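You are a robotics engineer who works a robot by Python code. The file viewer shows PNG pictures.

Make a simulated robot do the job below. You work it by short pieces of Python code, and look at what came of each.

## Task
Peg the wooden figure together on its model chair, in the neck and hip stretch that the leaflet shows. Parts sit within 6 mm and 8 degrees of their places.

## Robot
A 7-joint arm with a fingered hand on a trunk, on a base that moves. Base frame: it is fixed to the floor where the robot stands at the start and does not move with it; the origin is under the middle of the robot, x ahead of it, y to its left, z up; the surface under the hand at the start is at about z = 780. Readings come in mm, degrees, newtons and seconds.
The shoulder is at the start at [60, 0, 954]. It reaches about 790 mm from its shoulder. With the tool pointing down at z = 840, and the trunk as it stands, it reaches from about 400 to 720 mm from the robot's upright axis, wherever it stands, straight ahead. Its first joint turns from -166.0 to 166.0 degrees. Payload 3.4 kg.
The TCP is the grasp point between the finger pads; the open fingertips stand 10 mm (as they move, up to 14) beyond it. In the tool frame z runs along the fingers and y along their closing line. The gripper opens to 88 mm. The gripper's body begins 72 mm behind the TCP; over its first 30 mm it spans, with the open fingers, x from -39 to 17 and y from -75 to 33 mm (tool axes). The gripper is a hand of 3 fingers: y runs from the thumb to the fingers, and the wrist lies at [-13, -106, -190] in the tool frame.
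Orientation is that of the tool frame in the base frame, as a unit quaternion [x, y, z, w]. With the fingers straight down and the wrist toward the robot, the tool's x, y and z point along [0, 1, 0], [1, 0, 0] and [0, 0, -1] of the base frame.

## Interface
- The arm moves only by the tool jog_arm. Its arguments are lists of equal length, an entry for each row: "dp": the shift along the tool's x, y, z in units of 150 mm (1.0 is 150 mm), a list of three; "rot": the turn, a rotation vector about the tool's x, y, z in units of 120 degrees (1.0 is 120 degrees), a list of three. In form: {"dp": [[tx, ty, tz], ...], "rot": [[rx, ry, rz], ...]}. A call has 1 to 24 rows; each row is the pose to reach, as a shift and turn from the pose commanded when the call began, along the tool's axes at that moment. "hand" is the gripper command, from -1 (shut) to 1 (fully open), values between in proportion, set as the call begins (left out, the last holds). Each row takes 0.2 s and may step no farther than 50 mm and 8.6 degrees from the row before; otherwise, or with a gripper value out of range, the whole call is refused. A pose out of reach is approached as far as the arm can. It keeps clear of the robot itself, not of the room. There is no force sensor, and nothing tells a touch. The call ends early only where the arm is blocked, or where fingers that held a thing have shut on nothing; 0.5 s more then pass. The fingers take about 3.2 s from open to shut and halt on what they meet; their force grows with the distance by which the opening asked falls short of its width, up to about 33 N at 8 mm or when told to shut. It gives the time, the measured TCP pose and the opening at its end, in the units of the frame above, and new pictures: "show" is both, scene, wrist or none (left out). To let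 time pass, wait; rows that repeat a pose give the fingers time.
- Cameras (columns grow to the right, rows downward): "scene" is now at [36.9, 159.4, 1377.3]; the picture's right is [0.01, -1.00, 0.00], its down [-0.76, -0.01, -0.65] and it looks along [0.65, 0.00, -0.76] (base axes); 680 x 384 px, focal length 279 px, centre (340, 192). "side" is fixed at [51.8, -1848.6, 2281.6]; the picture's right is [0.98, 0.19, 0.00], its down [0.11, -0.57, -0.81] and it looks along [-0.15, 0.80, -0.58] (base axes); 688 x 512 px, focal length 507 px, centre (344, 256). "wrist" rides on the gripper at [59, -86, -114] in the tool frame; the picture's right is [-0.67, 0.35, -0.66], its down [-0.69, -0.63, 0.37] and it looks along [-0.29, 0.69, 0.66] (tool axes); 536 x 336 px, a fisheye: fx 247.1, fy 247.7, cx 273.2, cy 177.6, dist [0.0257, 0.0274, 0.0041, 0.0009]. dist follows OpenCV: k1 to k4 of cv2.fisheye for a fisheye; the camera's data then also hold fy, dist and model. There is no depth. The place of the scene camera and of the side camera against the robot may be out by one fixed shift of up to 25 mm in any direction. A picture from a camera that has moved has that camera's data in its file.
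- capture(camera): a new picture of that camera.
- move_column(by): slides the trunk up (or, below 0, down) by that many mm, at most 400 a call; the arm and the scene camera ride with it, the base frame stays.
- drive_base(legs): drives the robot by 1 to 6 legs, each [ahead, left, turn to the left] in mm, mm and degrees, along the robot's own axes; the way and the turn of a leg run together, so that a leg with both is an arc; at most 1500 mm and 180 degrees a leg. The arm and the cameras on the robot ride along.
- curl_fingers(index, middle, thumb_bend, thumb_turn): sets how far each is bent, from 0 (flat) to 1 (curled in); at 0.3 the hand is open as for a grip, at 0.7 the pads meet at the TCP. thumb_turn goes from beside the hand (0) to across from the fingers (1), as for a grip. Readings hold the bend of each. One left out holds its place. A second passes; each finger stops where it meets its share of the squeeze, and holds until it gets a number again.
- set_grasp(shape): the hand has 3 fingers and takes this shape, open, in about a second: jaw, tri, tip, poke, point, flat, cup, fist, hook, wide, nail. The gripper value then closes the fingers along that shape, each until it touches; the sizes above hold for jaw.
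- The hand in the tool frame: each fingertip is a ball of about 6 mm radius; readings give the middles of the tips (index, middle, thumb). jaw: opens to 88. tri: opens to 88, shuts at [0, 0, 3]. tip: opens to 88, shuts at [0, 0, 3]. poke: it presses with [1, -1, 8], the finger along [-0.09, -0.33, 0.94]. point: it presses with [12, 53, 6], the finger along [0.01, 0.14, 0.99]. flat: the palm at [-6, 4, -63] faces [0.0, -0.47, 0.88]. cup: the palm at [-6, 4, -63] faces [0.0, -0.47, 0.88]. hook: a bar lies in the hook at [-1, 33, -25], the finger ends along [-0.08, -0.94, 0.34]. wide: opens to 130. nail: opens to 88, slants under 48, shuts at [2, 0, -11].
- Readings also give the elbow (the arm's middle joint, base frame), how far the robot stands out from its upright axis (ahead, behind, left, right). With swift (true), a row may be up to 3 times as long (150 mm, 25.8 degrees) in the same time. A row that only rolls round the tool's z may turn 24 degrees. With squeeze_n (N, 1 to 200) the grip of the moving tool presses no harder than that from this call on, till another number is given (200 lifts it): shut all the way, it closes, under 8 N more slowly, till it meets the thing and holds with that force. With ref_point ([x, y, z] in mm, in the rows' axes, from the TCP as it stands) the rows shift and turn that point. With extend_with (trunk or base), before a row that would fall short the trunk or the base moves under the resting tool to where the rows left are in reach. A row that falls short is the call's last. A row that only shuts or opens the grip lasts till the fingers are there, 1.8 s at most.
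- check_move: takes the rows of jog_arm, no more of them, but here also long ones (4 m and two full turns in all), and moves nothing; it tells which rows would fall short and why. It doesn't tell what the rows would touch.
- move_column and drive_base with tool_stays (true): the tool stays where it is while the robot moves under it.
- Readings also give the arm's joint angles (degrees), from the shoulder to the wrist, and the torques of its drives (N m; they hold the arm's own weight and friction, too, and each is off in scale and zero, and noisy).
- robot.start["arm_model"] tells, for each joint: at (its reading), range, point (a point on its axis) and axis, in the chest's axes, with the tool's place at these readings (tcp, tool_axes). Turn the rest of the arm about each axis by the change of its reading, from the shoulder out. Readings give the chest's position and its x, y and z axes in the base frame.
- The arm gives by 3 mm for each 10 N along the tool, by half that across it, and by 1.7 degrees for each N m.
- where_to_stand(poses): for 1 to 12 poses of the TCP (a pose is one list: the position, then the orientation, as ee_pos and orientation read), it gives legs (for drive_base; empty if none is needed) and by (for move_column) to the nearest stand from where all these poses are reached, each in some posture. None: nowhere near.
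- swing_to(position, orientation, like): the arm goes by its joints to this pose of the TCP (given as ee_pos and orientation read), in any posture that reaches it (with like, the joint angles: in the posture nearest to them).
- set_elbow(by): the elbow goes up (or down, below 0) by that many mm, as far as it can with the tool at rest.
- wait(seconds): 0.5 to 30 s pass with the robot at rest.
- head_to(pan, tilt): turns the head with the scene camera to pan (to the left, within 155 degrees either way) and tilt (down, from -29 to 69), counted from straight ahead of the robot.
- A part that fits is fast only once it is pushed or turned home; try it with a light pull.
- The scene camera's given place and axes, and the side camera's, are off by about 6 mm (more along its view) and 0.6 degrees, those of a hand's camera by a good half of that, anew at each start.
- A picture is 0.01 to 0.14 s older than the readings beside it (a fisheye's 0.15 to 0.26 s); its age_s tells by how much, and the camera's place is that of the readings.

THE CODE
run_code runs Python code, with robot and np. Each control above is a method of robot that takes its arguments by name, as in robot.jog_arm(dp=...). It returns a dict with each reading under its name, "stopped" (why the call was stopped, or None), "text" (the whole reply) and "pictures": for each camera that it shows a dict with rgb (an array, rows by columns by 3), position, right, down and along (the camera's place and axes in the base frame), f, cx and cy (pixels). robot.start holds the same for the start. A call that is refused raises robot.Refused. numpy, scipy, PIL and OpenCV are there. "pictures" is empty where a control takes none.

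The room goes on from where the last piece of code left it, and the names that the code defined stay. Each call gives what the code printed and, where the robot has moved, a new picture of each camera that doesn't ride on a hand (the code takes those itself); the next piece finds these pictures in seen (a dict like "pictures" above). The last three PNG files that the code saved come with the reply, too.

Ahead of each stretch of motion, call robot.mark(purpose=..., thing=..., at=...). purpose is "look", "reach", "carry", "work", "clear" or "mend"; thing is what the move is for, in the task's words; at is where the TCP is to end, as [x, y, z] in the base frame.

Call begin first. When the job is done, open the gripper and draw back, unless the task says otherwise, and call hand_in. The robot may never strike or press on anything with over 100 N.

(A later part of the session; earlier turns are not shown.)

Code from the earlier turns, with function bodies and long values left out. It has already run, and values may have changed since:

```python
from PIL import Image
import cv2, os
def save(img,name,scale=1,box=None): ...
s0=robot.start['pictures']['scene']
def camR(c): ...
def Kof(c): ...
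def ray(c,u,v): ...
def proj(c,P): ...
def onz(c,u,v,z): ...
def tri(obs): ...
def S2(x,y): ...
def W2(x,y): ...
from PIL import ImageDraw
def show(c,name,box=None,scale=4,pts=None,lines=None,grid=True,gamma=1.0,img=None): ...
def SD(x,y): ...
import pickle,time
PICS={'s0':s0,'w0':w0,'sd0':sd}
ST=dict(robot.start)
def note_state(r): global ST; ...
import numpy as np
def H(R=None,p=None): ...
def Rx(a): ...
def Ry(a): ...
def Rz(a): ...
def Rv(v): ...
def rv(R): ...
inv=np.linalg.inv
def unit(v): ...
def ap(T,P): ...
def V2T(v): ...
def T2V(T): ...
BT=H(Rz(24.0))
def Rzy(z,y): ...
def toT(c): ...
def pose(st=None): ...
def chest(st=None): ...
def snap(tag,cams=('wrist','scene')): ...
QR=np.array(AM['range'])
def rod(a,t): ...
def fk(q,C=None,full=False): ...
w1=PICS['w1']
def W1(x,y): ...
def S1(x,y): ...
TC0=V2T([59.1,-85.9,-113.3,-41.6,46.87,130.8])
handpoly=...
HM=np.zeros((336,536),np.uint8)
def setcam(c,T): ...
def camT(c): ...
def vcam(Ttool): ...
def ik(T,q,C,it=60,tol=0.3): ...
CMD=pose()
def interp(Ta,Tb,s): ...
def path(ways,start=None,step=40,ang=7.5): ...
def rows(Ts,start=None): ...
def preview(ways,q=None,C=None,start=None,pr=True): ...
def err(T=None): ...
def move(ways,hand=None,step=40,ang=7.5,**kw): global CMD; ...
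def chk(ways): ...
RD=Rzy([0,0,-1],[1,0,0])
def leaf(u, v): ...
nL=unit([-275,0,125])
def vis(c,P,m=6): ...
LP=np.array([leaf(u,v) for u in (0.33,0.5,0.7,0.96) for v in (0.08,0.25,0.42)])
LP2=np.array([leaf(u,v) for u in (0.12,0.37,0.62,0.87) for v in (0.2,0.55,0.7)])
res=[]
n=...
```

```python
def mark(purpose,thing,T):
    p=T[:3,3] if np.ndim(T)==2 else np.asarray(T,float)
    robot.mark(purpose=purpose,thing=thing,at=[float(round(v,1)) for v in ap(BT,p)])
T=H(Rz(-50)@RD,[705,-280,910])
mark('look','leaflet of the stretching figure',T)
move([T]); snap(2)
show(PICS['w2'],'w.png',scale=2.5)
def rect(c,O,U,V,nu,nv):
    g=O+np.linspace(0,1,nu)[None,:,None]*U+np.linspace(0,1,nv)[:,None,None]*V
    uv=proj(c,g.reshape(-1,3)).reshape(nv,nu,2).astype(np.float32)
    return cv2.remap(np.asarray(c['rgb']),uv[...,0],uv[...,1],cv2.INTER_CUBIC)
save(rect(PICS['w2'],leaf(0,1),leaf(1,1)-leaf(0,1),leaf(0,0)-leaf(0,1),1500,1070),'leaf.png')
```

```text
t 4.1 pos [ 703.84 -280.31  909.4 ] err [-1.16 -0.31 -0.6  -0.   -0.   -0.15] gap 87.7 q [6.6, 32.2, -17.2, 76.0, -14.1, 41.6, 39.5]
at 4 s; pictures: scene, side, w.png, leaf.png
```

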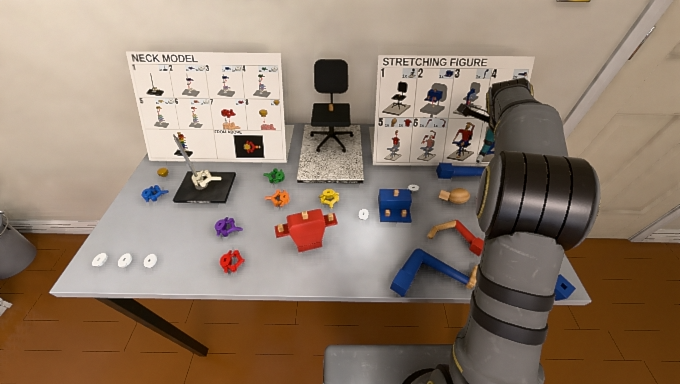

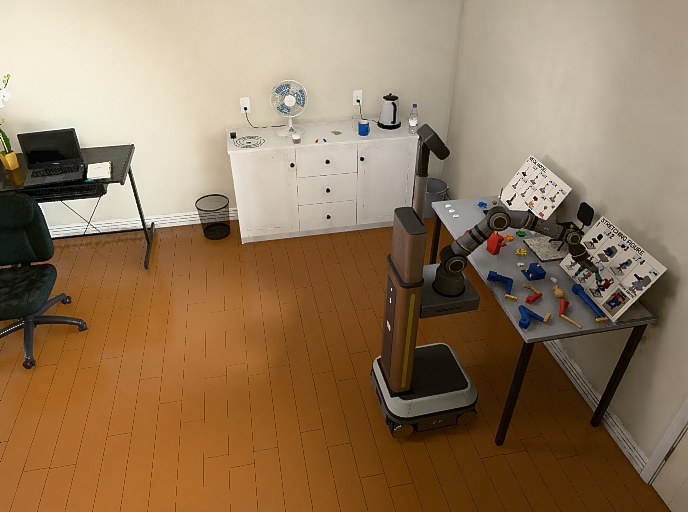

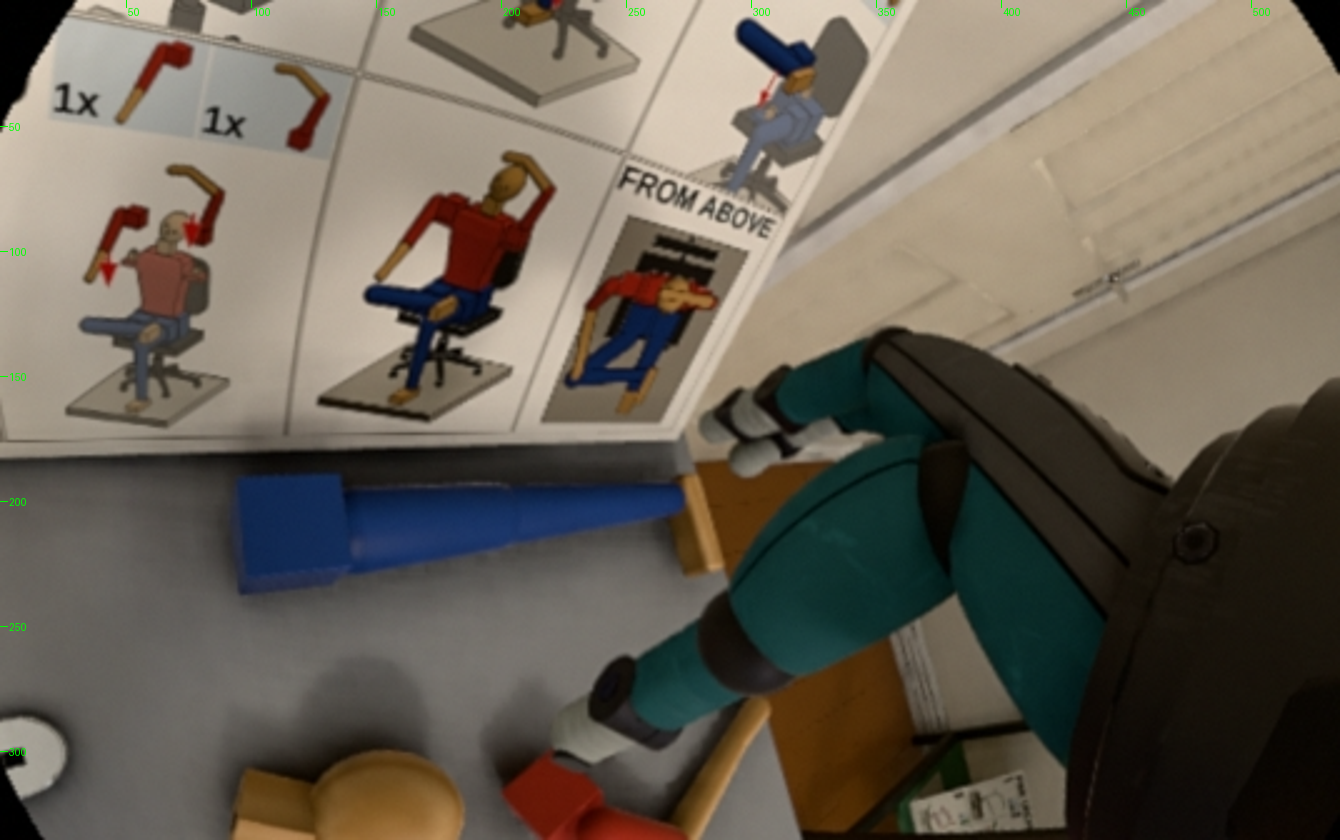

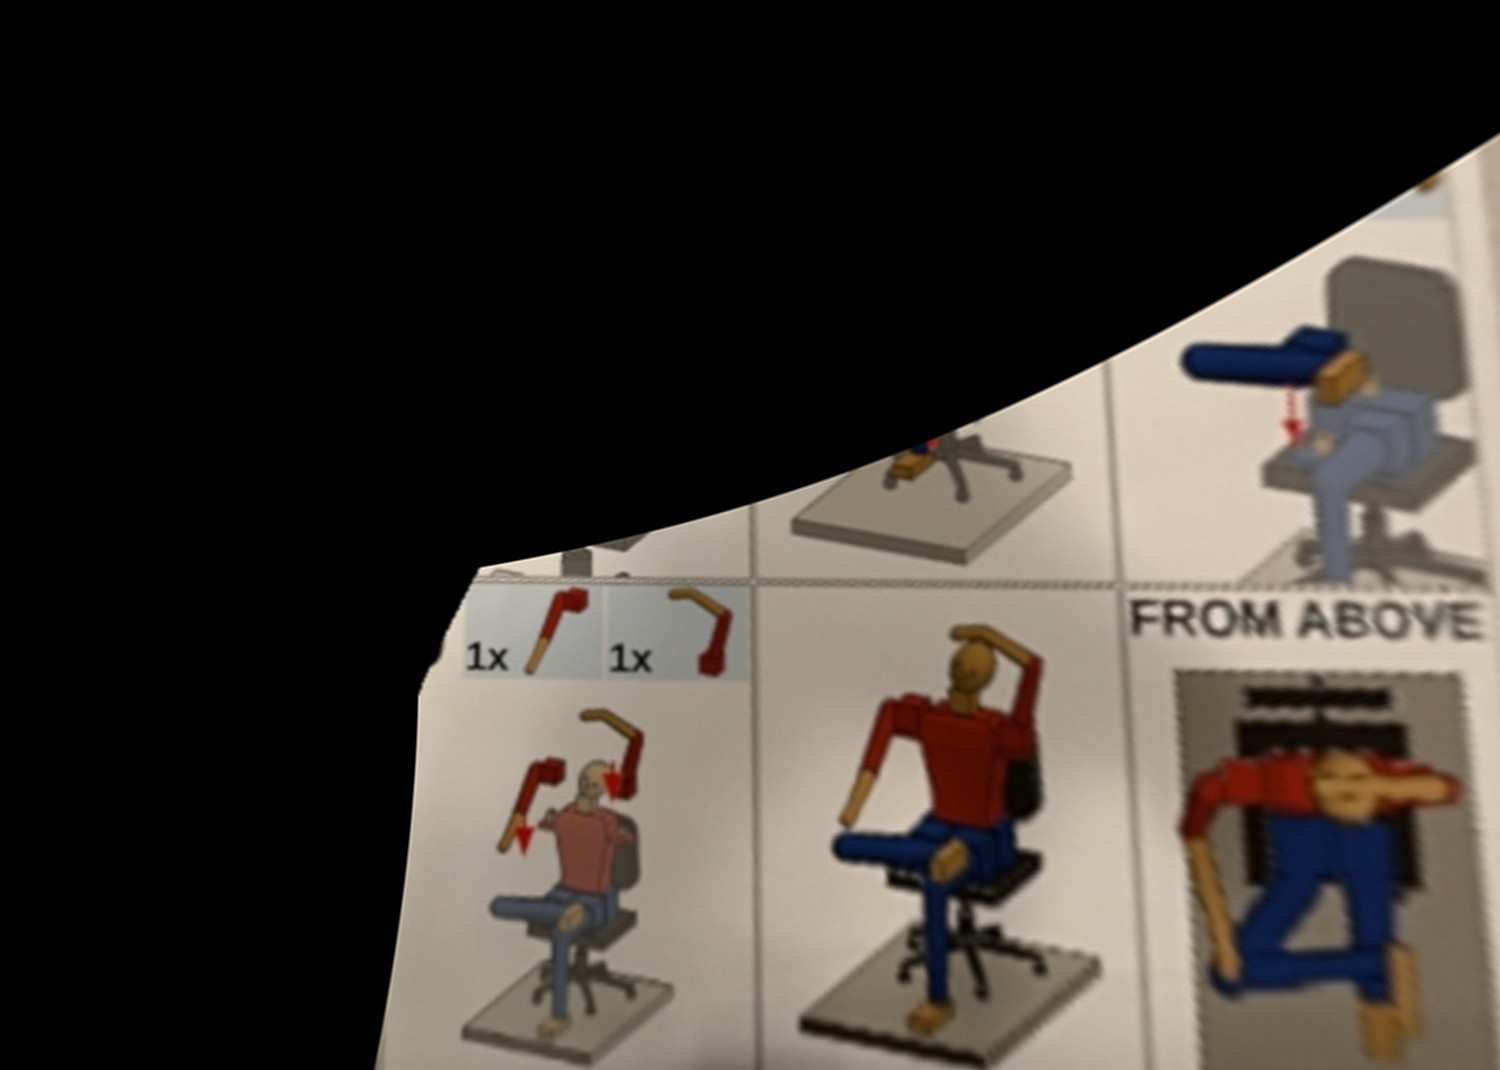

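```python
ims=[robot.capture(camera='wrist')['pictures']['wrist'] for i in range(4)]
print([np.abs(ims[0]['rgb'].astype(float)-i['rgb']).mean() for i in ims],[i['position'] for i in ims])
w2=PICS['w2']
save(255*(rect(w2,leaf(0.5,0.5),leaf(1.03,1)-leaf(0.5,1),leaf(0,-0.15)-leaf(0,0.5),1300,1130)/255.)**0.7,'leaf.png')
show(w2,'w.png',(10,0,150,180),6,gamma=0.7)
show(w2,'w2.png',(70,270,330,336),5,gamma=0.7)
```

```text
[np.float64(0.0), np.float64(16.759737399312957), np.float64(0.9674210791281687), np.float64(10.884929889244255)] [array([ 707.2,  120.8, 1022.9]), array([ 707.2,  120.8, 1022.9]), array([ 707.2,  120.8, 1022.9]), array([ 707.2,  120.8, 1022.9])]
at 4 s; pictures: leaf.png, w.png, w2.png
```

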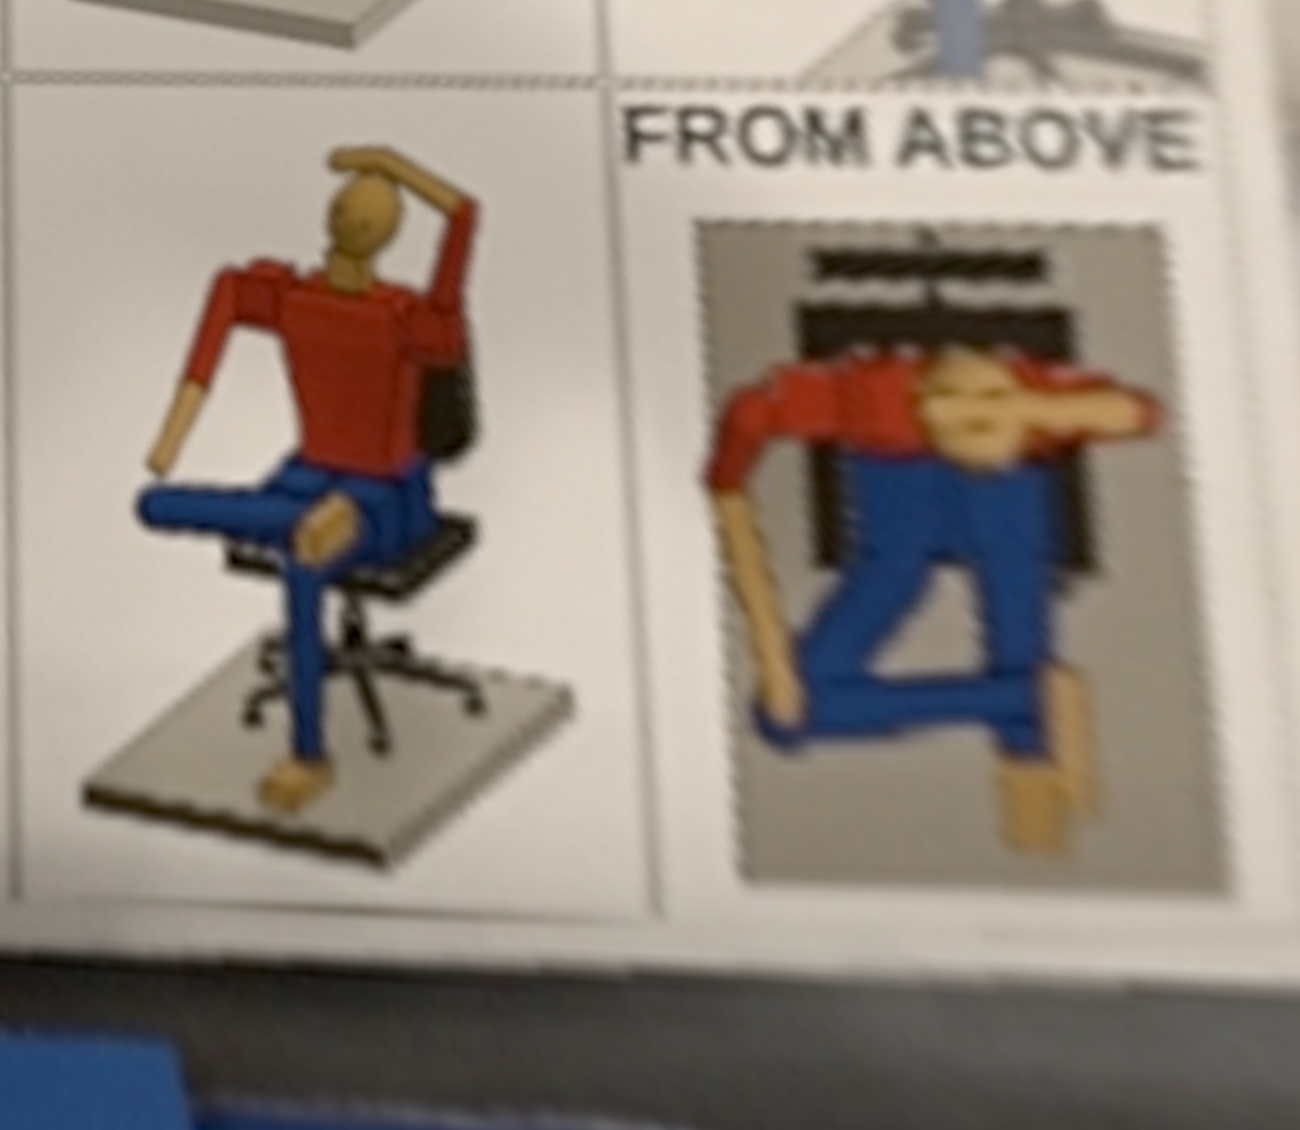

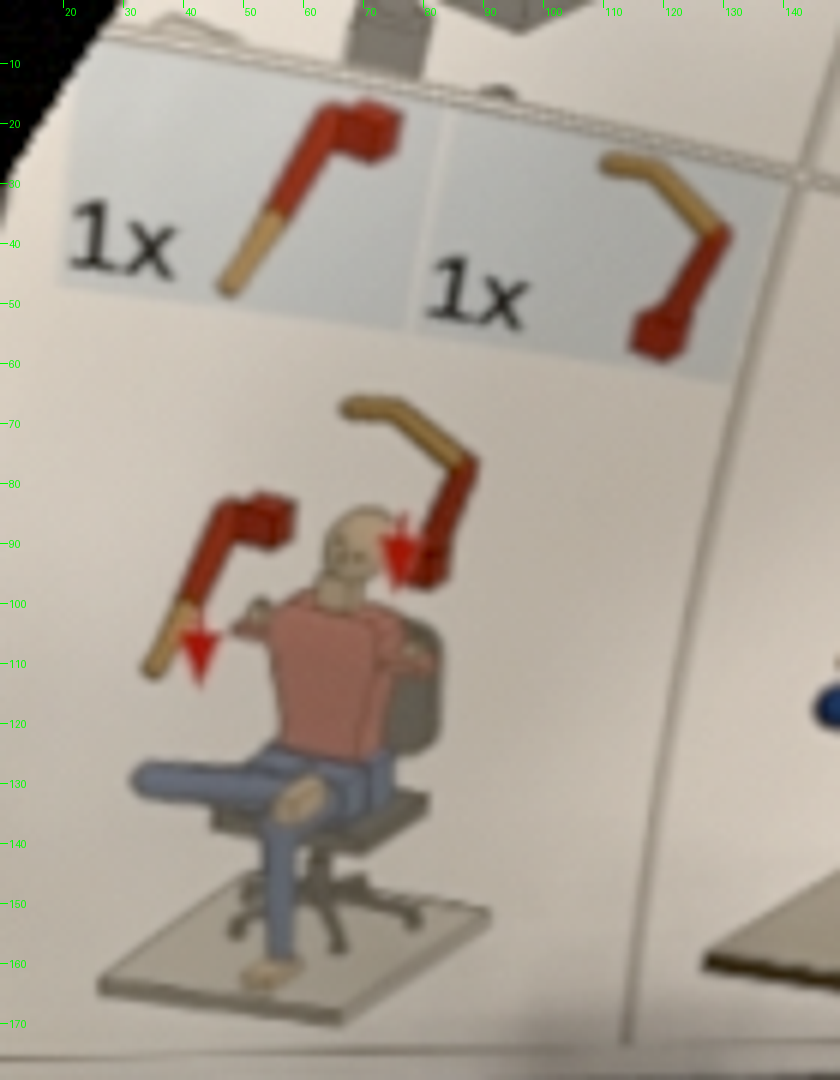

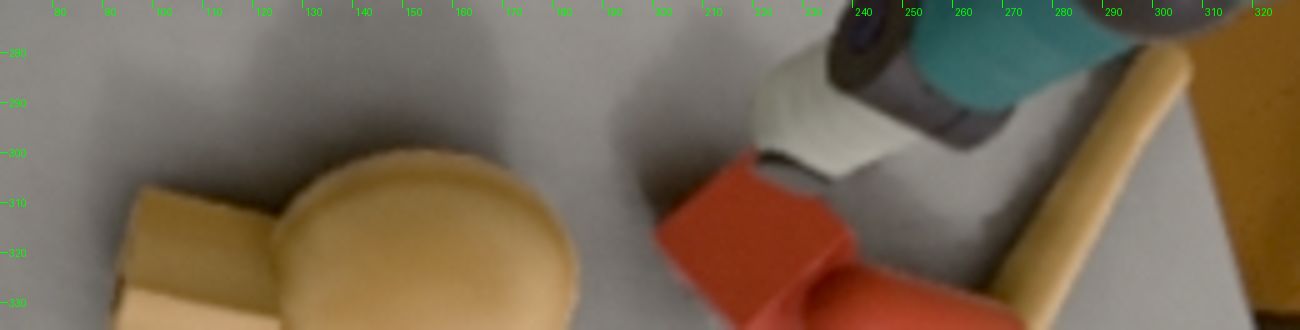

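```python
print([(i['age_s'],i['rgb'].mean().round(1)) for i in ims+[w2]])
g=lambda c:cv2.cvtColor(np.asarray(c['rgb']),cv2.COLOR_RGB2GRAY).astype(np.float32)
for i in ims: print(cv2.phaseCorrelate(g(w2)[20:170,40:260],g(i)[20:170,40:260]))
save(np.vstack([np.hstack([ims[0]['rgb'],ims[1]['rgb']]),np.hstack([ims[3]['rgb'],w2['rgb']])]),'w.png')
print(T2V(inv(pose())@w2['T_given']))
```

```text
[(0.21, np.float64(109.4)), (0.21, np.float64(92.6)), (0.21, np.float64(108.8)), (0.21, np.float64(98.5)), (0.21, np.float64(96.9))]
((0.49079759984294924, -0.007577263363131692), 1.00075626695421)
((0.5041642814401399, -0.010551158496468815), 1.0007467642324943)
((0.4991309104720756, -0.0031447668011566066), 1.0002826807657879)
((0.49101182874453286, -0.013186549648452228), 1.0000579611319083)
[  59.38  -84.63 -113.5   -41.63   46.85  130.76]
at 4 s; pictures: w.png
```

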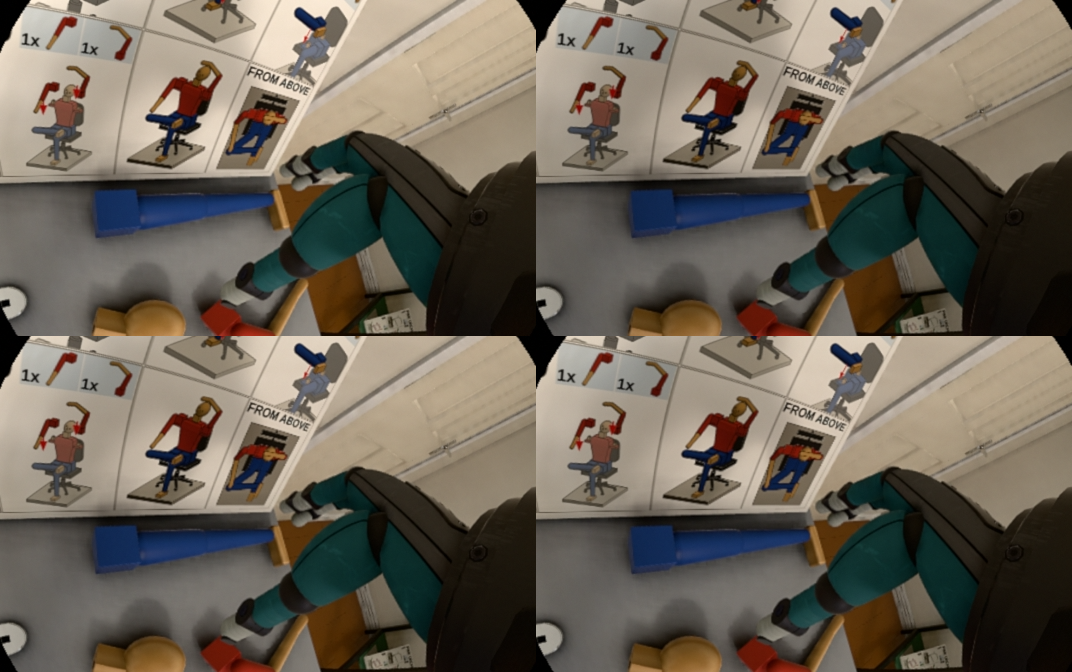

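```python
def snap(tag,cams=('wrist','scene'),n=3):
    for cam in cams:
        cs=[robot.capture(camera=cam)['pictures'][cam] for i in range(n)]
        c=toT(cs[0]); c['rgb']=np.mean([k['rgb'] for k in cs],0).round().astype(np.uint8); c['st']=dict(ST); c['cmd']=CMD.copy()
        PICS[{'wrist':'w','scene':'s','side':'sd'}[cam]+str(tag)]=c
    pickle.dump(PICS,open('pics.pkl','wb'))
hv=lambda gap: float(np.clip(gap/44-1,-1,1))
T=H(Rz(-2)@RD,[640,-50,900])
mark('reach','pelvis',[640,-50,815])
move([T],hand=hv(72)); snap(3)
print(ST['fingertips'])
show(PICS['w3'],'w.png',scale=2.5,gamma=0.8)
```

```text
t 6.2 pos [639.52 -50.81 899.4 ] err [-0.48 -0.81 -0.6  -0.18  0.29 -0.24] gap 71.3 q [2.2, 7.0, 2.1, 111.7, -3.6, 24.7, 4.8]
[[5.6, 42.2, 3.3], [-8.9, 41.8, 4.3], [0.3, -43.3, 2.7]]
at 6 s; pictures: scene, side, w.png
```

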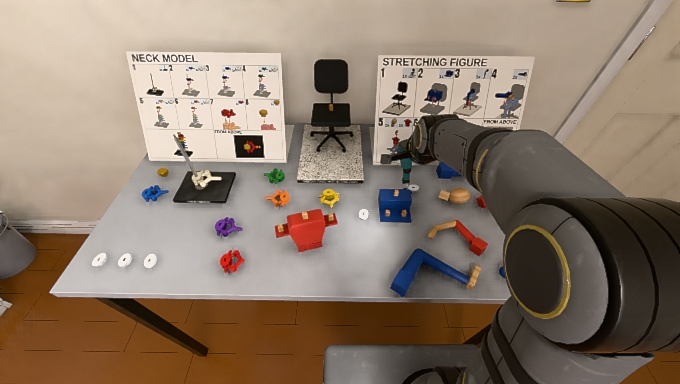

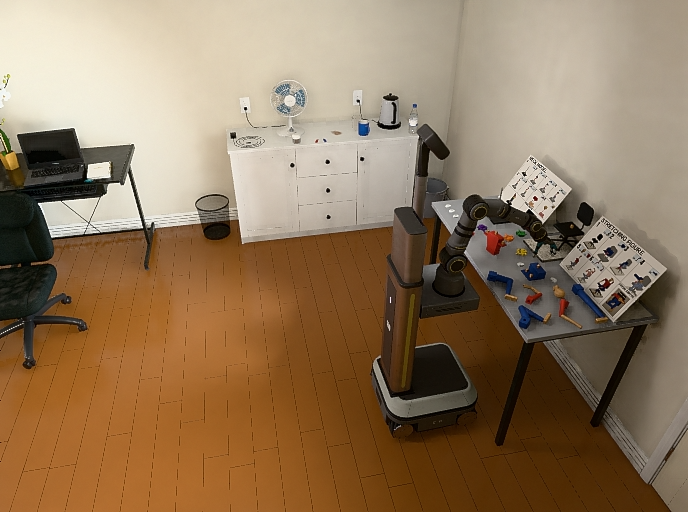

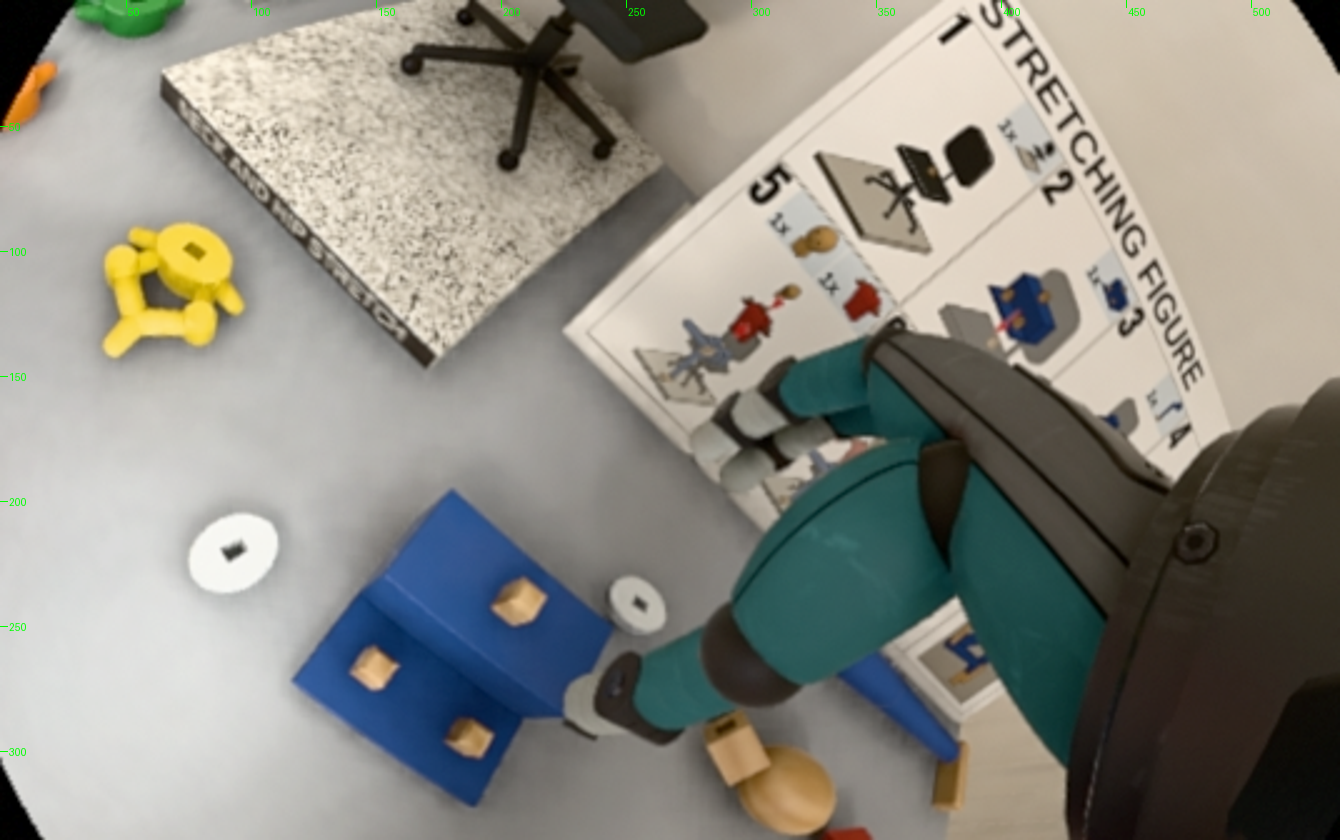

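```python
w3=PICS['w3'];s3=PICS['s3']
show(w3,'w.png',(110,190,260,330),8,gamma=0.8)
show(w3,'w2.png',(240,50,470,180),6,gamma=0.9)
show(s3,'s.png',(270,50,440,260),6,gamma=0.8)
```

```text
at 6 s; pictures: w.png, w2.png, s.png
```

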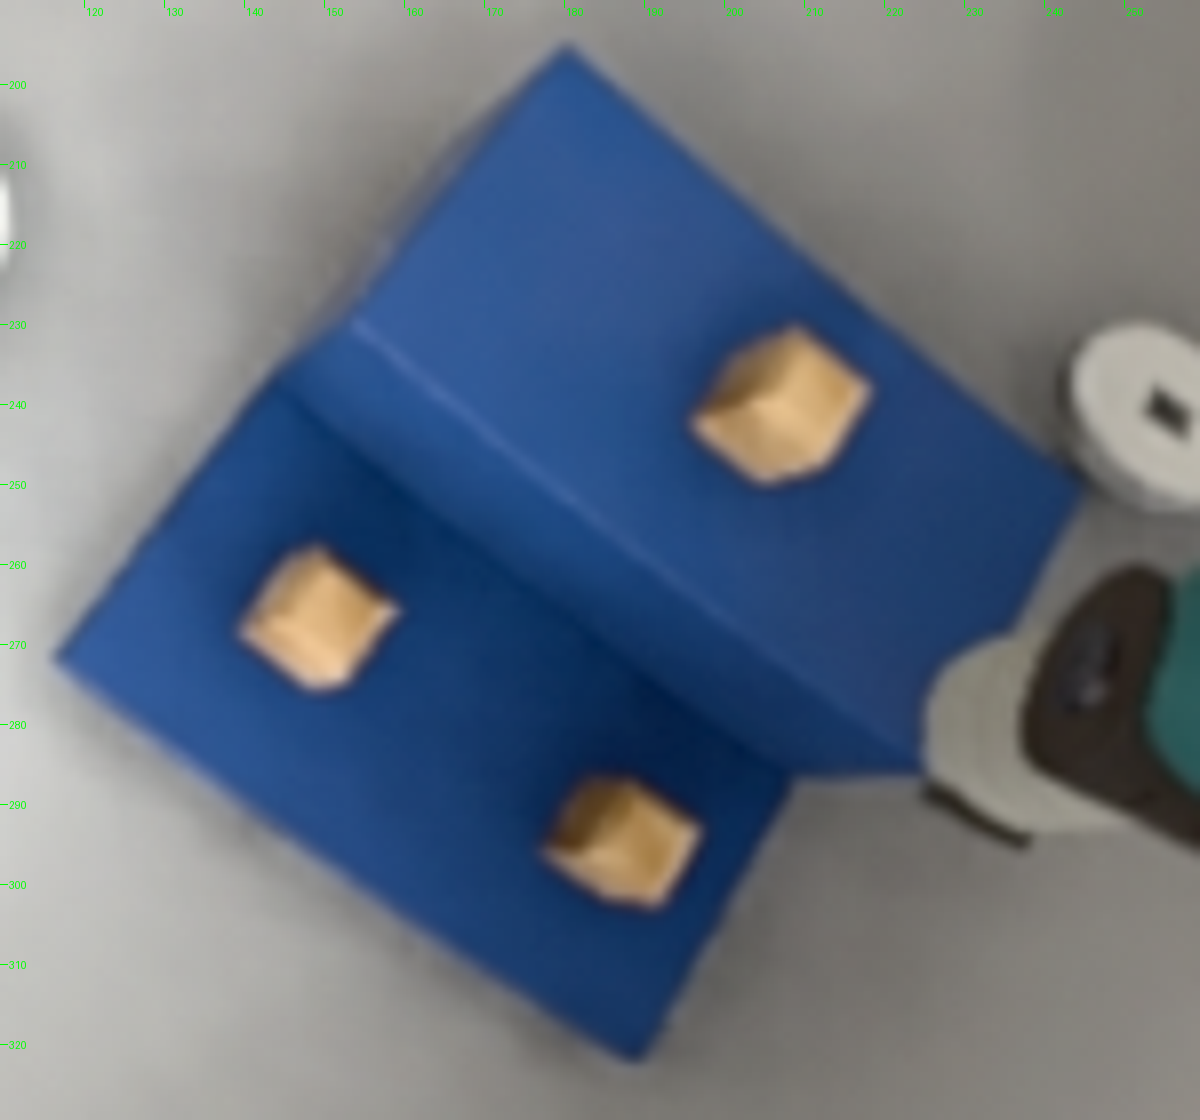

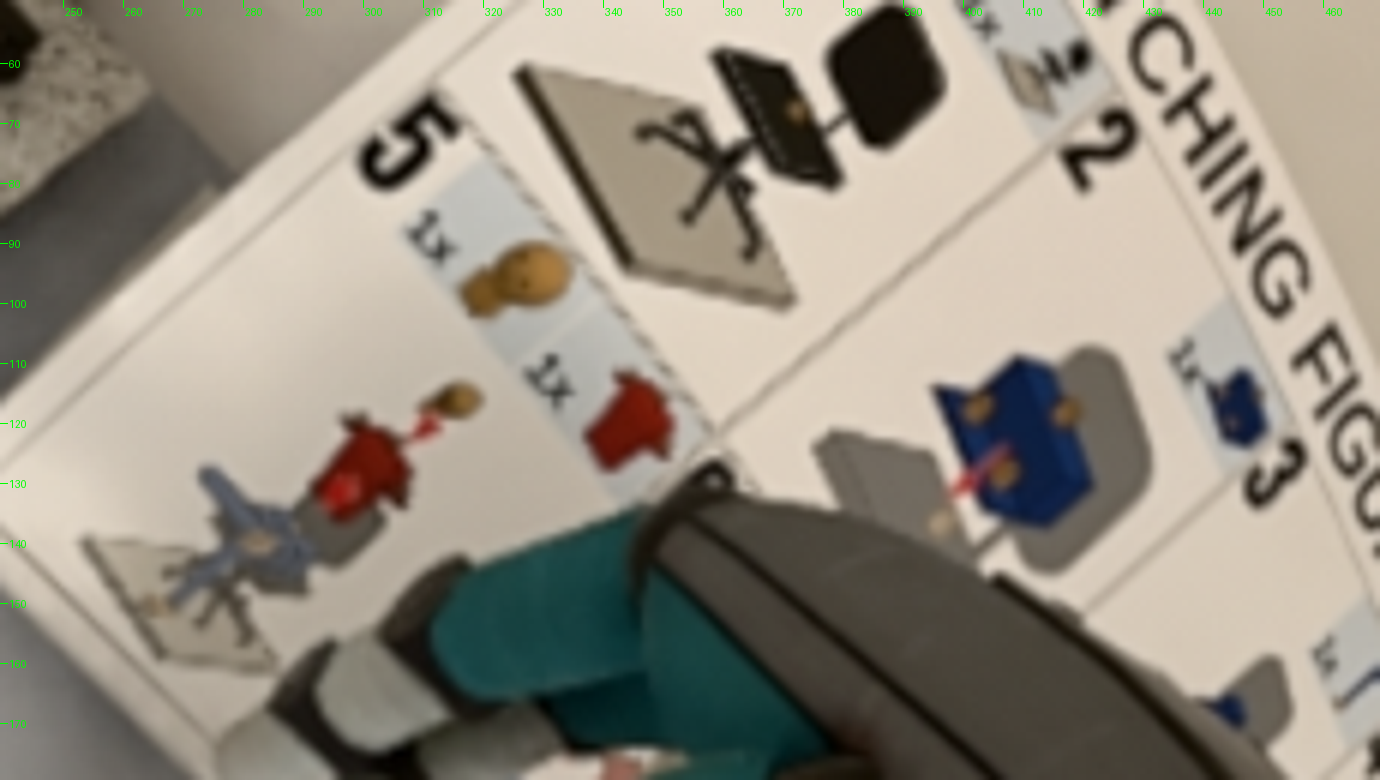

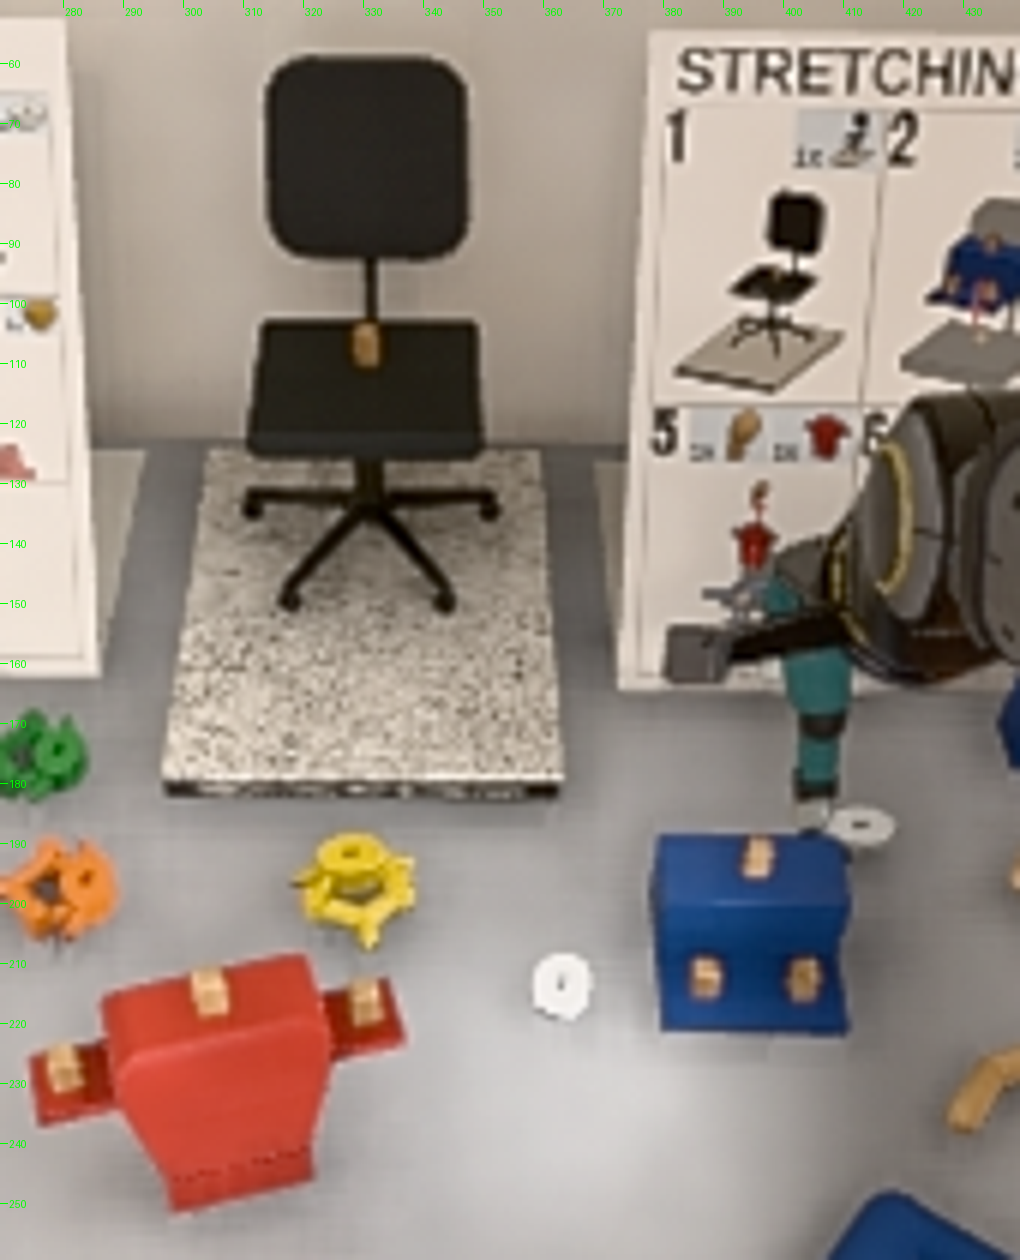

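```python
lib1='''
from scipy.ndimage import map_coordinates, gaussian_filter1d
from scipy.spatial import ConvexHull
P={};PRI={};OBJ={};OP={};OBS={};EXTRA={};MASK={};COV={}
def par(n,v,s):
    P[n]=np.array(v,float).ravel(); PRI[n]=(P[n].copy(),np.ones(len(P[n]))*np.array(s,float))
BASE={}
def ppar(n,T,sp,sr):
    BASE[n]=T.copy(); par(n,np.zeros(6),np.r_[np.ones(3)*sp,np.ones(3)*sr])
def rodv(v):
    t=np.linalg.norm(v)
    return np.eye(3) if t<1e-12 else rod(v/t,np.radians(t))
def PT(n):
    v=P[n];B=BASE[n]; return H(rodv(v[3:])@B[:3,:3],B[:3,3]+v[:3])
def tagof(k): return k[2:] if k.startswith('sd') else k[1:]
def kind(k): return 'sd' if k.startswith('sd') else k[0]
def avgT(a,b): return interp(a,b,0.5)
def reg(k):
    c=PICS[k]; t=tagof(k)
    if 'tool'+t not in P:
        T=pose(c['st'])
        if 'w'+t in PICS: T=avgT(T,PICS['w'+t]['T_given']@inv(TC0))
        ppar('tool'+t,T,0.55,0.09)
    if kind(k)!='w' and 'c'+k not in P:
        if kind(k)=='sd': ppar('c'+k,c['T_given'],0.01,0.001)
        else: ppar('c'+k,c['T_given'],0.8,0.1)
        c['cx']=c['rgb'].shape[1]/2-.5; c['cy']=c['rgb'].shape[0]/2-.5
        c['Rch']=chest(c['st'])[:3,:3]
def cdeps(k): return {'w':['tool'+tagof(k),'TC','Kw'],'s':['c'+k,'SC'],'sd':['SD']}[kind(k)]
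def cam(k):
    c=PICS[k]; kd=kind(k)
    if kd=='w':
        T=PT('tool'+tagof(k))@PT('TC'); K=P['Kw']
        c['f']=247.1+K[0];c['fy']=247.7+K[0];c['cx']=273.2+K[1];c['cy']=177.6+K[2]
    else:
        T=PT('c'+k); v=P['SC' if kd=='s' else 'SD']
        T=H(T[:3,:3]@rodv(v[3:]),T[:3,3]+(c['Rch']@v[:3] if kd=='s' else v[:3]))
    return setcam(c,T)
BF=[(0,3,2,1),(4,5,6,7),(0,1,5,4),(1,2,6,5),(2,3,7,6),(3,0,4,7)]
BE=[(0,1),(1,2),(2,3),(3,0),(4,5),(5,6),(6,7),(7,4),(0,4),(1,5),(2,6),(3,7)]
BEF=[[i for i,f in enumerate(BF) if a in f and b in f] for a,b in BE]
def frus(x0,x1,y0,y1,z0,X0,X1,Y0,Y1,z1,**kw):
    return dict(t='box',V=np.array([[x0,y0,z0],[x1,y0,z0],[x1,y1,z0],[x0,y1,z0],[X0,Y0,z1],[X1,Y0,z1],[X1,Y1,z1],[X0,Y1,z1]],float),**kw)
def box(x0,x1,y0,y1,z0,z1,T=None,**kw):
    b=frus(x0,x1,y0,y1,z0,x0,x1,y0,y1,z1,**kw)
    if T is not None: b['V']=ap(T,b['V'])
    return b
def cone(A,B,ra,rb,**kw): return dict(t='cone',V=np.array([A,B],float),r=(ra,rb),**kw)
def ell(C,M,**kw): return dict(t='ell',V=np.array([C],float),M=np.array(M,float),**kw)
def xf(g,T):
    h=dict(g); h['V']=ap(T,g['V'])
    if g['t']=='ell': h['M']=T[:3,:3]@g['M']
    return h
def planes(V):
    N=np.array([np.cross(V[f[2]]-V[f[0]],V[f[3]]-V[f[1]]) for f in BF]); N/=np.linalg.norm(N,axis=1)[:,None]
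    return N,np.array([N[i]@V[f[0]] for i,f in enumerate(BF)])
def opose(o,t):
    n=OP[(o,t)]
    return PT('tool'+t)@PT(n) if n.startswith('h_') else PT(n)
def odeps(o,t):
    n=OP[(o,t)]; return [n]+(['tool'+t] if n.startswith('h_') else [])+OBJ[o][1]
def geom(o,t):
    T=opose(o,t); return [xf(g,T) for g in OBJ[o][0]()]
def epts(g,e,s,C):
    V=g['V']
    if g['t']=='box':
        E=np.array(BE)[e]; return V[E[:,0]]*(1-s[:,None])+V[E[:,1]]*s[:,None]
    if g['t']=='cone':
        L=np.linalg.norm(V[1]-V[0]); a=(V[1]-V[0])/L; d=C-V[0]; h=d@a; dp=d-h*a; D=np.linalg.norm(dp); u=dp/D; w=np.cross(a,u)
        k=(g['r'][1]-g['r'][0])/L; cs=np.clip((g['r'][0]+k*h)/D,-1,1); sn=np.sqrt(1-cs*cs)
        r=g['r'][0]+k*L*s
        return V[0]+np.outer(s*L,a)+r[:,None]*(cs*u+np.outer(2*e-1,sn*w))
    M=g['M']; d=np.linalg.solve(M,C-V[0]); D=np.linalg.norm(d); u=d/D; w=unit(np.cross(u,[0.31,0.53,0.79])); v=np.cross(u,w)
    a=2*np.pi*s; sn=np.sqrt(1-1/D**2)
    return V[0]+(u/D+sn*(np.outer(np.cos(a),w)+np.outer(np.sin(a),v)))@M.T
def occl(X,C,gs,skip=None,eps=0.25):
    hid=np.zeros(len(X),bool); D=C-X; L=np.linalg.norm(D,axis=1); D=D/L[:,None]
    for g in gs:
        if g is skip or g.get('ghost'): continue
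        if g['t']=='box':
            N,d=planes(g['V']); num=(d-eps)[None]-X@N.T; den=D@N.T
            with np.errstate(all='ignore'): t=num/den
            t0=np.where(den<0,t,-1e9).max(1).clip(0.05); t1=np.minimum(np.where(den>=0,t,1e9).min(1),L)
            hid|=t0<t1
        elif g['t']=='cone':
            for s in np.linspace(0,1,25):
                c=g['V'][0]*(1-s)+g['V'][1]*s; r=g['r'][0]*(1-s)+g['r'][1]*s
                t=((c-X)*D).sum(1).clip(0); hid|=np.linalg.norm(X+t[:,None]*D-c,axis=1)<r-eps
        else:
            Mi=inv(g['M']); x=(X-g['V'][0])@Mi.T; d=D@Mi.T; t=(-(x*d).sum(1)/(d*d).sum(1)).clip(0)
            hid|=np.linalg.norm(x+t[:,None]*d,axis=1)<0.98
    return hid
def handmask(k):
    c=cam(k); Hh,W=c['rgb'].shape[:2]; m=np.zeros((Hh,W),np.uint8); T=PT('tool'+tagof(k)); ft=np.array(c['st']['fingertips'])
    def seg(a,b,ra,rb):
        for s in np.linspace(0,1,20): cv2.circle(m,tuple(int(round(v)) for v in np.array(a)*(1-s)+np.array(b)*s),int(round(ra*(1-s)+rb*s)),1,-1)
    if kind(k)=='w':
        uv=proj(c,ap(T,ft)); rr=7.5*c['f']/np.linalg.norm(ap(T,ft)-c['position'],axis=1)+2
        cv2.fillPoly(m,[np.array([(345,130),(408,142),(468,188),(536,148),(536,336),(420,336),(380,240),(345,160)],np.int32)],1)
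        th=np.array([300,264])+(uv[2]-[237,282])*0.6
        seg(uv[2],th,rr[2],24); seg(th,(350,213),24,42)
        for i in (0,1):
            kn=np.array([[316,156],[330,170]][i])+(uv[i]-[[284,177],[296,189]][i])*0.5
            seg(uv[i],kn,rr[i],16); seg(kn,(352,150),16,17)
        yy,xx=np.mgrid[:Hh,:W]; m[np.hypot(xx-c['cx'],yy-c['cy'])>294]=1
    else:
        def s3(a,b,r):
            q=proj(c,[a,b]); z=(np.array([a,b])-c['position'])@c['along']
            if z.min()>30: seg(q[0],q[1],r*c['f']/z[0]+1,r*c['f']/z[1]+1)
        for i in range(3):
            kn=ft[i]*[1,0.8,0]+[0,15 if i<2 else -15,-35]; s3(ap(T,ft[i]),ap(T,kn),8); s3(ap(T,kn),ap(T,[0,15 if i<2 else -25,-75]),12)
        s3(ap(T,[-8,0,-85]),ap(T,[-13,-64,-134]),33); s3(ap(T,[-13,-64,-134]),ap(T,[-13,-106,-190]),45); s3(ap(T,[0,-80,-120]),ap(T,[65,-92,-120]),20)
        _,J,_=fk(c['st']['joint angles'],chest(c['st']),True); s3(J[5],J[4],52); s3(J[4],J[3],62); s3(J[3],J[1],60)
    for pg in MASK.get(k,[]): cv2.fillPoly(m,[np.array(pg,np.int32)],1)
    return m
def scene_geom(t): return {o:geom(o,t) for (o,tt) in OP if tt==t}
def samples(k,o,sp=3.0,allg=None,trim=True):
    c=cam(k); t=tagof(k); C=c['position']; allg=allg or scene_geom(t); gs=[g for v in allg.values() for g in v]; out=[]
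    Hh,W=c['rgb'].shape[:2]
    for gi,g in enumerate(allg[o]):
        if g.get('nofit') and trim: continue
        if g['t']=='box':
            N,d=planes(g['V']); fr=(N@C-d)/np.linalg.norm(C-g['V'].mean(0))
            if g.get('ghost'): es=[e for e in g['edges'] if fr[0]>0.15]
            else: es=[e for e in g.get('edges',range(12)) if fr[BEF[e]].max()>0]
        else: es=[0,1] if g['t']=='cone' else [0]
        for e in es:
            s=np.linspace(0,1,40); X=epts(g,np.full(40,e),s,C)
            q=proj(c,X); ok=((X-C)@c['along']>5)
            if not ok.any(): continue
            Lp=min(np.linalg.norm(np.diff(q,axis=0),axis=1)[ok[1:]&ok[:-1]].sum(),1500)
            if Lp<1: continue
            m=0
            if trim and g['t']!='ell': m=max(1.8/Lp,g.get('trim',0)/np.linalg.norm(X[-1]-X[0]))
            if m>0.48: continue
            n=int(max(1,round(Lp*(1-2*m)/(sp*g.get('sp',1))))); s=m+(1-2*m)*(np.arange(n)+.5)/n; ee=np.full(n,e)
            X=epts(g,ee,s,C); q=proj(c,X); tq=proj(c,epts(g,ee,s+1e-4,C))-q; tq/=np.linalg.norm(tq,axis=1)[:,None]
            nq=np.stack([tq[:,1],-tq[:,0]],1)
            inn=proj(c,X+0.01*(g['V'].mean(0)-X))-q; nq*=np.where((inn*nq).sum(1)>0,-1,1)[:,None]
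            ok=((X-C)@c['along']>5)&(q[:,0]>3)&(q[:,0]<W-4)&(q[:,1]>3)&(q[:,1]<Hh-4)&~occl(X,C,gs,g)
            sil=1 if g['t']!='box' else int(fr[BEF[e]].min()<=0)
            for i in np.where(ok)[0]: out.append((gi,e,s[i],*q[i],*nq[i],sil))
    return np.array(out).reshape(-1,8)
def measure(k,o,w=3.0,sp=3.0,minc=4.0):
    c=cam(k); allg=scene_geom(tagof(k)); S=samples(k,o,sp if kind(k)=='w' else sp*0.67,allg); m=handmask(k)
    if len(S)==0: OBS.pop((k,o),None); return
    S=S[m[S[:,4].round().astype(int),S[:,3].round().astype(int)]==0]
    Dn=samples(k,o,0.7,allg,trim=False)
    img=c['rgb'].astype(float); ts=np.arange(-w-2,w+2.01,0.25); res=[]
    for r in S:
        q=r[3:5];n=r[5:7];tg=np.array([-n[1],n[0]])
        oth=Dn[((Dn[:,0]!=r[0])|(Dn[:,1]!=r[1]))]; dd=oth[:,3:5]-q
        near=(np.abs(dd@tg)<1.0)&(np.abs(dd@n)<2.2)&(np.abs(oth[:,5:7]@n)>0.7)
        pen=1.0
        if near.any():
            if not r[7]: continue
            pen=2.0
        G=q[None,None]+ts[None,:,None]*n+np.array([-1,0,1.])[:,None,None]*tg
        pr=np.stack([map_coordinates(img[...,ch],[G[...,1],G[...,0]],order=1,mode='nearest').mean(0) for ch in range(3)],1)
        gr=np.linalg.norm(gaussian_filter1d(pr,2.4,axis=0,order=1),axis=1)*4
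        pk=[i for i in range(8,len(ts)-8) if gr[i]>=gr[i-1] and gr[i]>gr[i+1] and gr[i]>minc]
        if not pk: continue
        i=max(pk,key=lambda i:gr[i]**0.7*np.exp(-ts[i]**2/(2*(0.7*w)**2)))
        d=ts[i]+0.25*0.5*(gr[i-1]-gr[i+1])/(gr[i-1]-2*gr[i]+gr[i+1])
        res.append((*r[:3],*(q+d*n),*n,pen*np.hypot(0.45,5/gr[i])*allg[o][int(r[0])].get('sig',1),r[7]))
    if res: OBS[(k,o)]=np.array(res)
    else: OBS.pop((k,o),None)
def eres(k,o):
    A=OBS[(k,o)]; c=cam(k); gs=geom(o,tagof(k)); X=np.zeros((len(A),3))
    for gi in np.unique(A[:,0]).astype(int):
        m=A[:,0]==gi; X[m]=epts(gs[gi],A[m,1].astype(int),A[m,2],c['position'])
    return ((proj(c,X)-A[:,3:5])*A[:,5:7]).sum(1)/A[:,7]
def solve(free=None,it=4,keys=None,pr=True):
    names=[n for n in P if free is None or n in free]; off={};N=0
    for n in names: off[n]=N; N+=len(P[n])
    bl=[((k,o),(lambda k=k,o=o:eres(k,o)),cdeps(k)+odeps(o,tagof(k)),True) for (k,o) in OBS if keys is None or k in keys]+[(n,*v) for n,v in EXTRA.items()]
    bl=[(n,f,[x for x in dict.fromkeys(d) if x in off],rb) for n,f,d,rb in bl]; bl=[b for b in bl if b[2]]
    for _ in range(it):
        A=np.zeros((N,N));b=np.zeros(N);st={}
        for n in names:
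            i=np.arange(off[n],off[n]+len(P[n])); A[i,i]+=1/PRI[n][1]**2; b[i]+=(P[n]-PRI[n][0])/PRI[n][1]**2
        for nm,f,deps,rb in bl:
            r=f(); J=[];ix=[]
            for n in deps:
                for j in range(len(P[n])):
                    P[n][j]+=1e-3; J.append((f()-r)/1e-3); P[n][j]-=1e-3; ix.append(off[n]+j)
            J=np.array(J).T; w=1/(1+(r/1.5)**2) if rb else np.ones(len(r))
            A[np.ix_(ix,ix)]+=J.T@(J*w[:,None]); b[ix]+=J.T@(w*r); st[nm]=(len(r),round(float(np.median(np.abs(r))),2))
        dx=-np.linalg.solve(A,b)
        for n in names: P[n]+=dx[off[n]:off[n]+len(P[n])]
    Cv=inv(A)
    for n in names: COV[n]=np.sqrt(np.diag(Cv)[off[n]:off[n]+len(P[n])])
    for k in PICS:
        if 'tool'+tagof(k) in P and (kind(k)=='w' or 'c'+k in P): cam(k)
    if pr: print(st)
def over(k,name,box=None,scale=5,objs=None,gamma=0.8,obs=True):
    c=cam(k); allg=scene_geom(tagof(k)); objs=objs or list(allg)
    SS={o:samples(k,o,0.6,allg,trim=False) for o in objs}
    Hh,W=c['rgb'].shape[:2]
    if box is None:
        q=np.vstack([s[:,3:5] for s in SS.values()]); box=(max(0,q[:,0].min()-12),max(0,q[:,1].min()-12),min(W,q[:,0].max()+12),min(Hh,q[:,1].max()+12))
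        scale=min(10,1000/(box[2]-box[0]),800/(box[3]-box[1]))
    box=[int(b) for b in box]; show(c,name,box,scale,gamma=gamma); im=Image.open(name); d=ImageDraw.Draw(im)
    for o in objs:
        for r in SS[o]: d.point(((r[3]+.5-box[0])*scale,(r[4]+.5-box[1])*scale),fill=(0,255,0))
        if obs:
            for r in OBS.get((k,o),[]):
                x,y=(r[3]+.5-box[0])*scale,(r[4]+.5-box[1])*scale; d.ellipse([x-1,y-1,x+1,y+1],fill=(255,0,255))
    im.save(name); return im
def pp(*ns):
    for n in ns: print(n,(T2V(PT(n)) if n in BASE else P[n]),'+-',COV.get(n))
def ptobs(name,o,k,fn,uv,sig=0.7):
    uv=np.array(uv,float); t=tagof(k)
    EXTRA[name]=(lambda:((proj(cam(k),ap(opose(o,t),fn()))-uv)/sig).ravel(),cdeps(k)+odeps(o,t),False)
def zz(box0,scale,pts): return np.array(pts,float)/scale-.5+np.array(box0[:2])
'''
open('lib1.py','w').write(lib1); exec(lib1)
print([T2V(inv(pose(PICS[k]['st']))@PICS[k]['T_given']) for k in ('w0','w1','w2','w3')])
TC0=V2T([59.2,-85.7,-113.6,-41.62,46.86,130.8])
ppar('TC',TC0,3.0,0.4); par('Kw',[0,0,0],[0.5,0.6,0.6]); par('SC',np.zeros(6),[15,15,15,.6,.6,.6]); par('SD',np.zeros(6),[15,15,15,.6,.6,.6])
for k in PICS: reg(k)
# figure frames: x toward the back of the figure (= table depth), y = robot's left, z up
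par('peg',[6,18],[1,4])
def peg(x,y,z,**kw):
    a,h=P['peg']; return box(x-a,x+a,y-a,y+a,z,z+h,sig=1.5,**kw)
par('pel',[21,21,40,40,61,4,41,20],[5,5,5,10,8,2,5,3])
def g_pel():
    b,f,w,h,l,t,px,py=P['pel']
    return [box(-f,b,-w,w,0,h),box(-l,-f+1,-w,w,0,t,edges=[0,2,3,4,6,7,8,11]),peg(0,0,h),peg(-px,py,t),peg(-px,-py,t)]
OBJ['pelvis']=(g_pel,['pel','peg'])
ppar('pelvis0',H(Rz(-2),[640,-50,780]),[20,20,20],[0.05,0.05,10])
for t in '0123': OP[('pelvis',t)]='pelvis0'
def pelpts():
    b,f,w,h,l,t,px,py=P['pel']; ph=P['peg'][1]
    return np.array([[b,w,h],[b,-w,h],[-f,w,h],[-l,w,t],[-l,-w,t],[-f,-w,t],[0,0,h+ph],[-px,py,t+ph],[-px,-py,t+ph]])
ptobs('i1','pelvis','w3',pelpts,zz((110,190),8,[(567,42),(1088,490),(352,322),(52,657),(640,1065),(793,778),(812,395),(335,612),(645,842)]))
ptobs('i2','pelvis','w1',lambda:pelpts()[[0,1,3,4,6,7,8]],zz((0,0),2.5,[(392,521),(480,603),(305,619),(398,698),(426,582),(348,615),(398,658)]))
ptobs('i3','pelvis','w0',lambda:pelpts()[[0,1,3,4,6]],zz((0,0),2,[(203,200),(277,239),(158,290),(236,325),(233,226)]))
ptobs('i4','pelvis','s3',lambda:pelpts()[[0,1,2,3,4]],zz((270,50),6,[(656,834),(843,838),(649,903),(661,1028),(850,1032)]))
solve(it=8); pp('pel','peg','pelvis0','TC','SC')
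for k,o in {'plate FL':(W1(224,262),(w3,162/2.5-.5,72/2.5-.5)),'plate FR':(W1(392,440),(w3,437/2.5-.5,357/2.5-.5)),'plate BR':(W1(571,279),(w3,664/2.5-.5,163/2.5-.5)),
'leaf BL':(W1(478,418),(w3,562/2.5-.5,331/2.5-.5),W2(252,138)),'leaf BR':(W1(790,710),(w3,962/2.5-.5,722/2.5-.5),(w2,678/2.5,440/2.5)),'leafTL':(W1(768,156),SD(863,377),S1(756,110)),'leafTR':(W2(683,124),SD(1186,642),(s3,534,56)),
'seat FR':(W1(510,250),(w3,632/2.5,62/2.5),(s3,270+485/6,50+458/6)),'seatBR':(W1(582,198),(w3,708/2.5,28/2.5),(s3,270+478/6,50+321/6)),'peg':(W1(524,150),SD(708,424),S1(662,210))}.items(): print(k,*tri(o))
```

```text
[array([  58.94,  -86.16, -111.76,  -41.69,   47.  ,  130.86]), array([  59.38,  -85.39, -113.97,  -41.54,   46.73,  130.77]), array([  59.38,  -84.63, -113.5 ,  -41.63,   46.85,  130.76]), array([  58.28,  -85.46, -112.97,  -41.46,   47.01,  130.78])]
Traceback (most recent call last):
  File "code14", line 222, in <module>
    for k in PICS: reg(k)
                   ~~~^^^
KeyError: 'st'
at 6 s; pictures: none, as the robot has not moved
```

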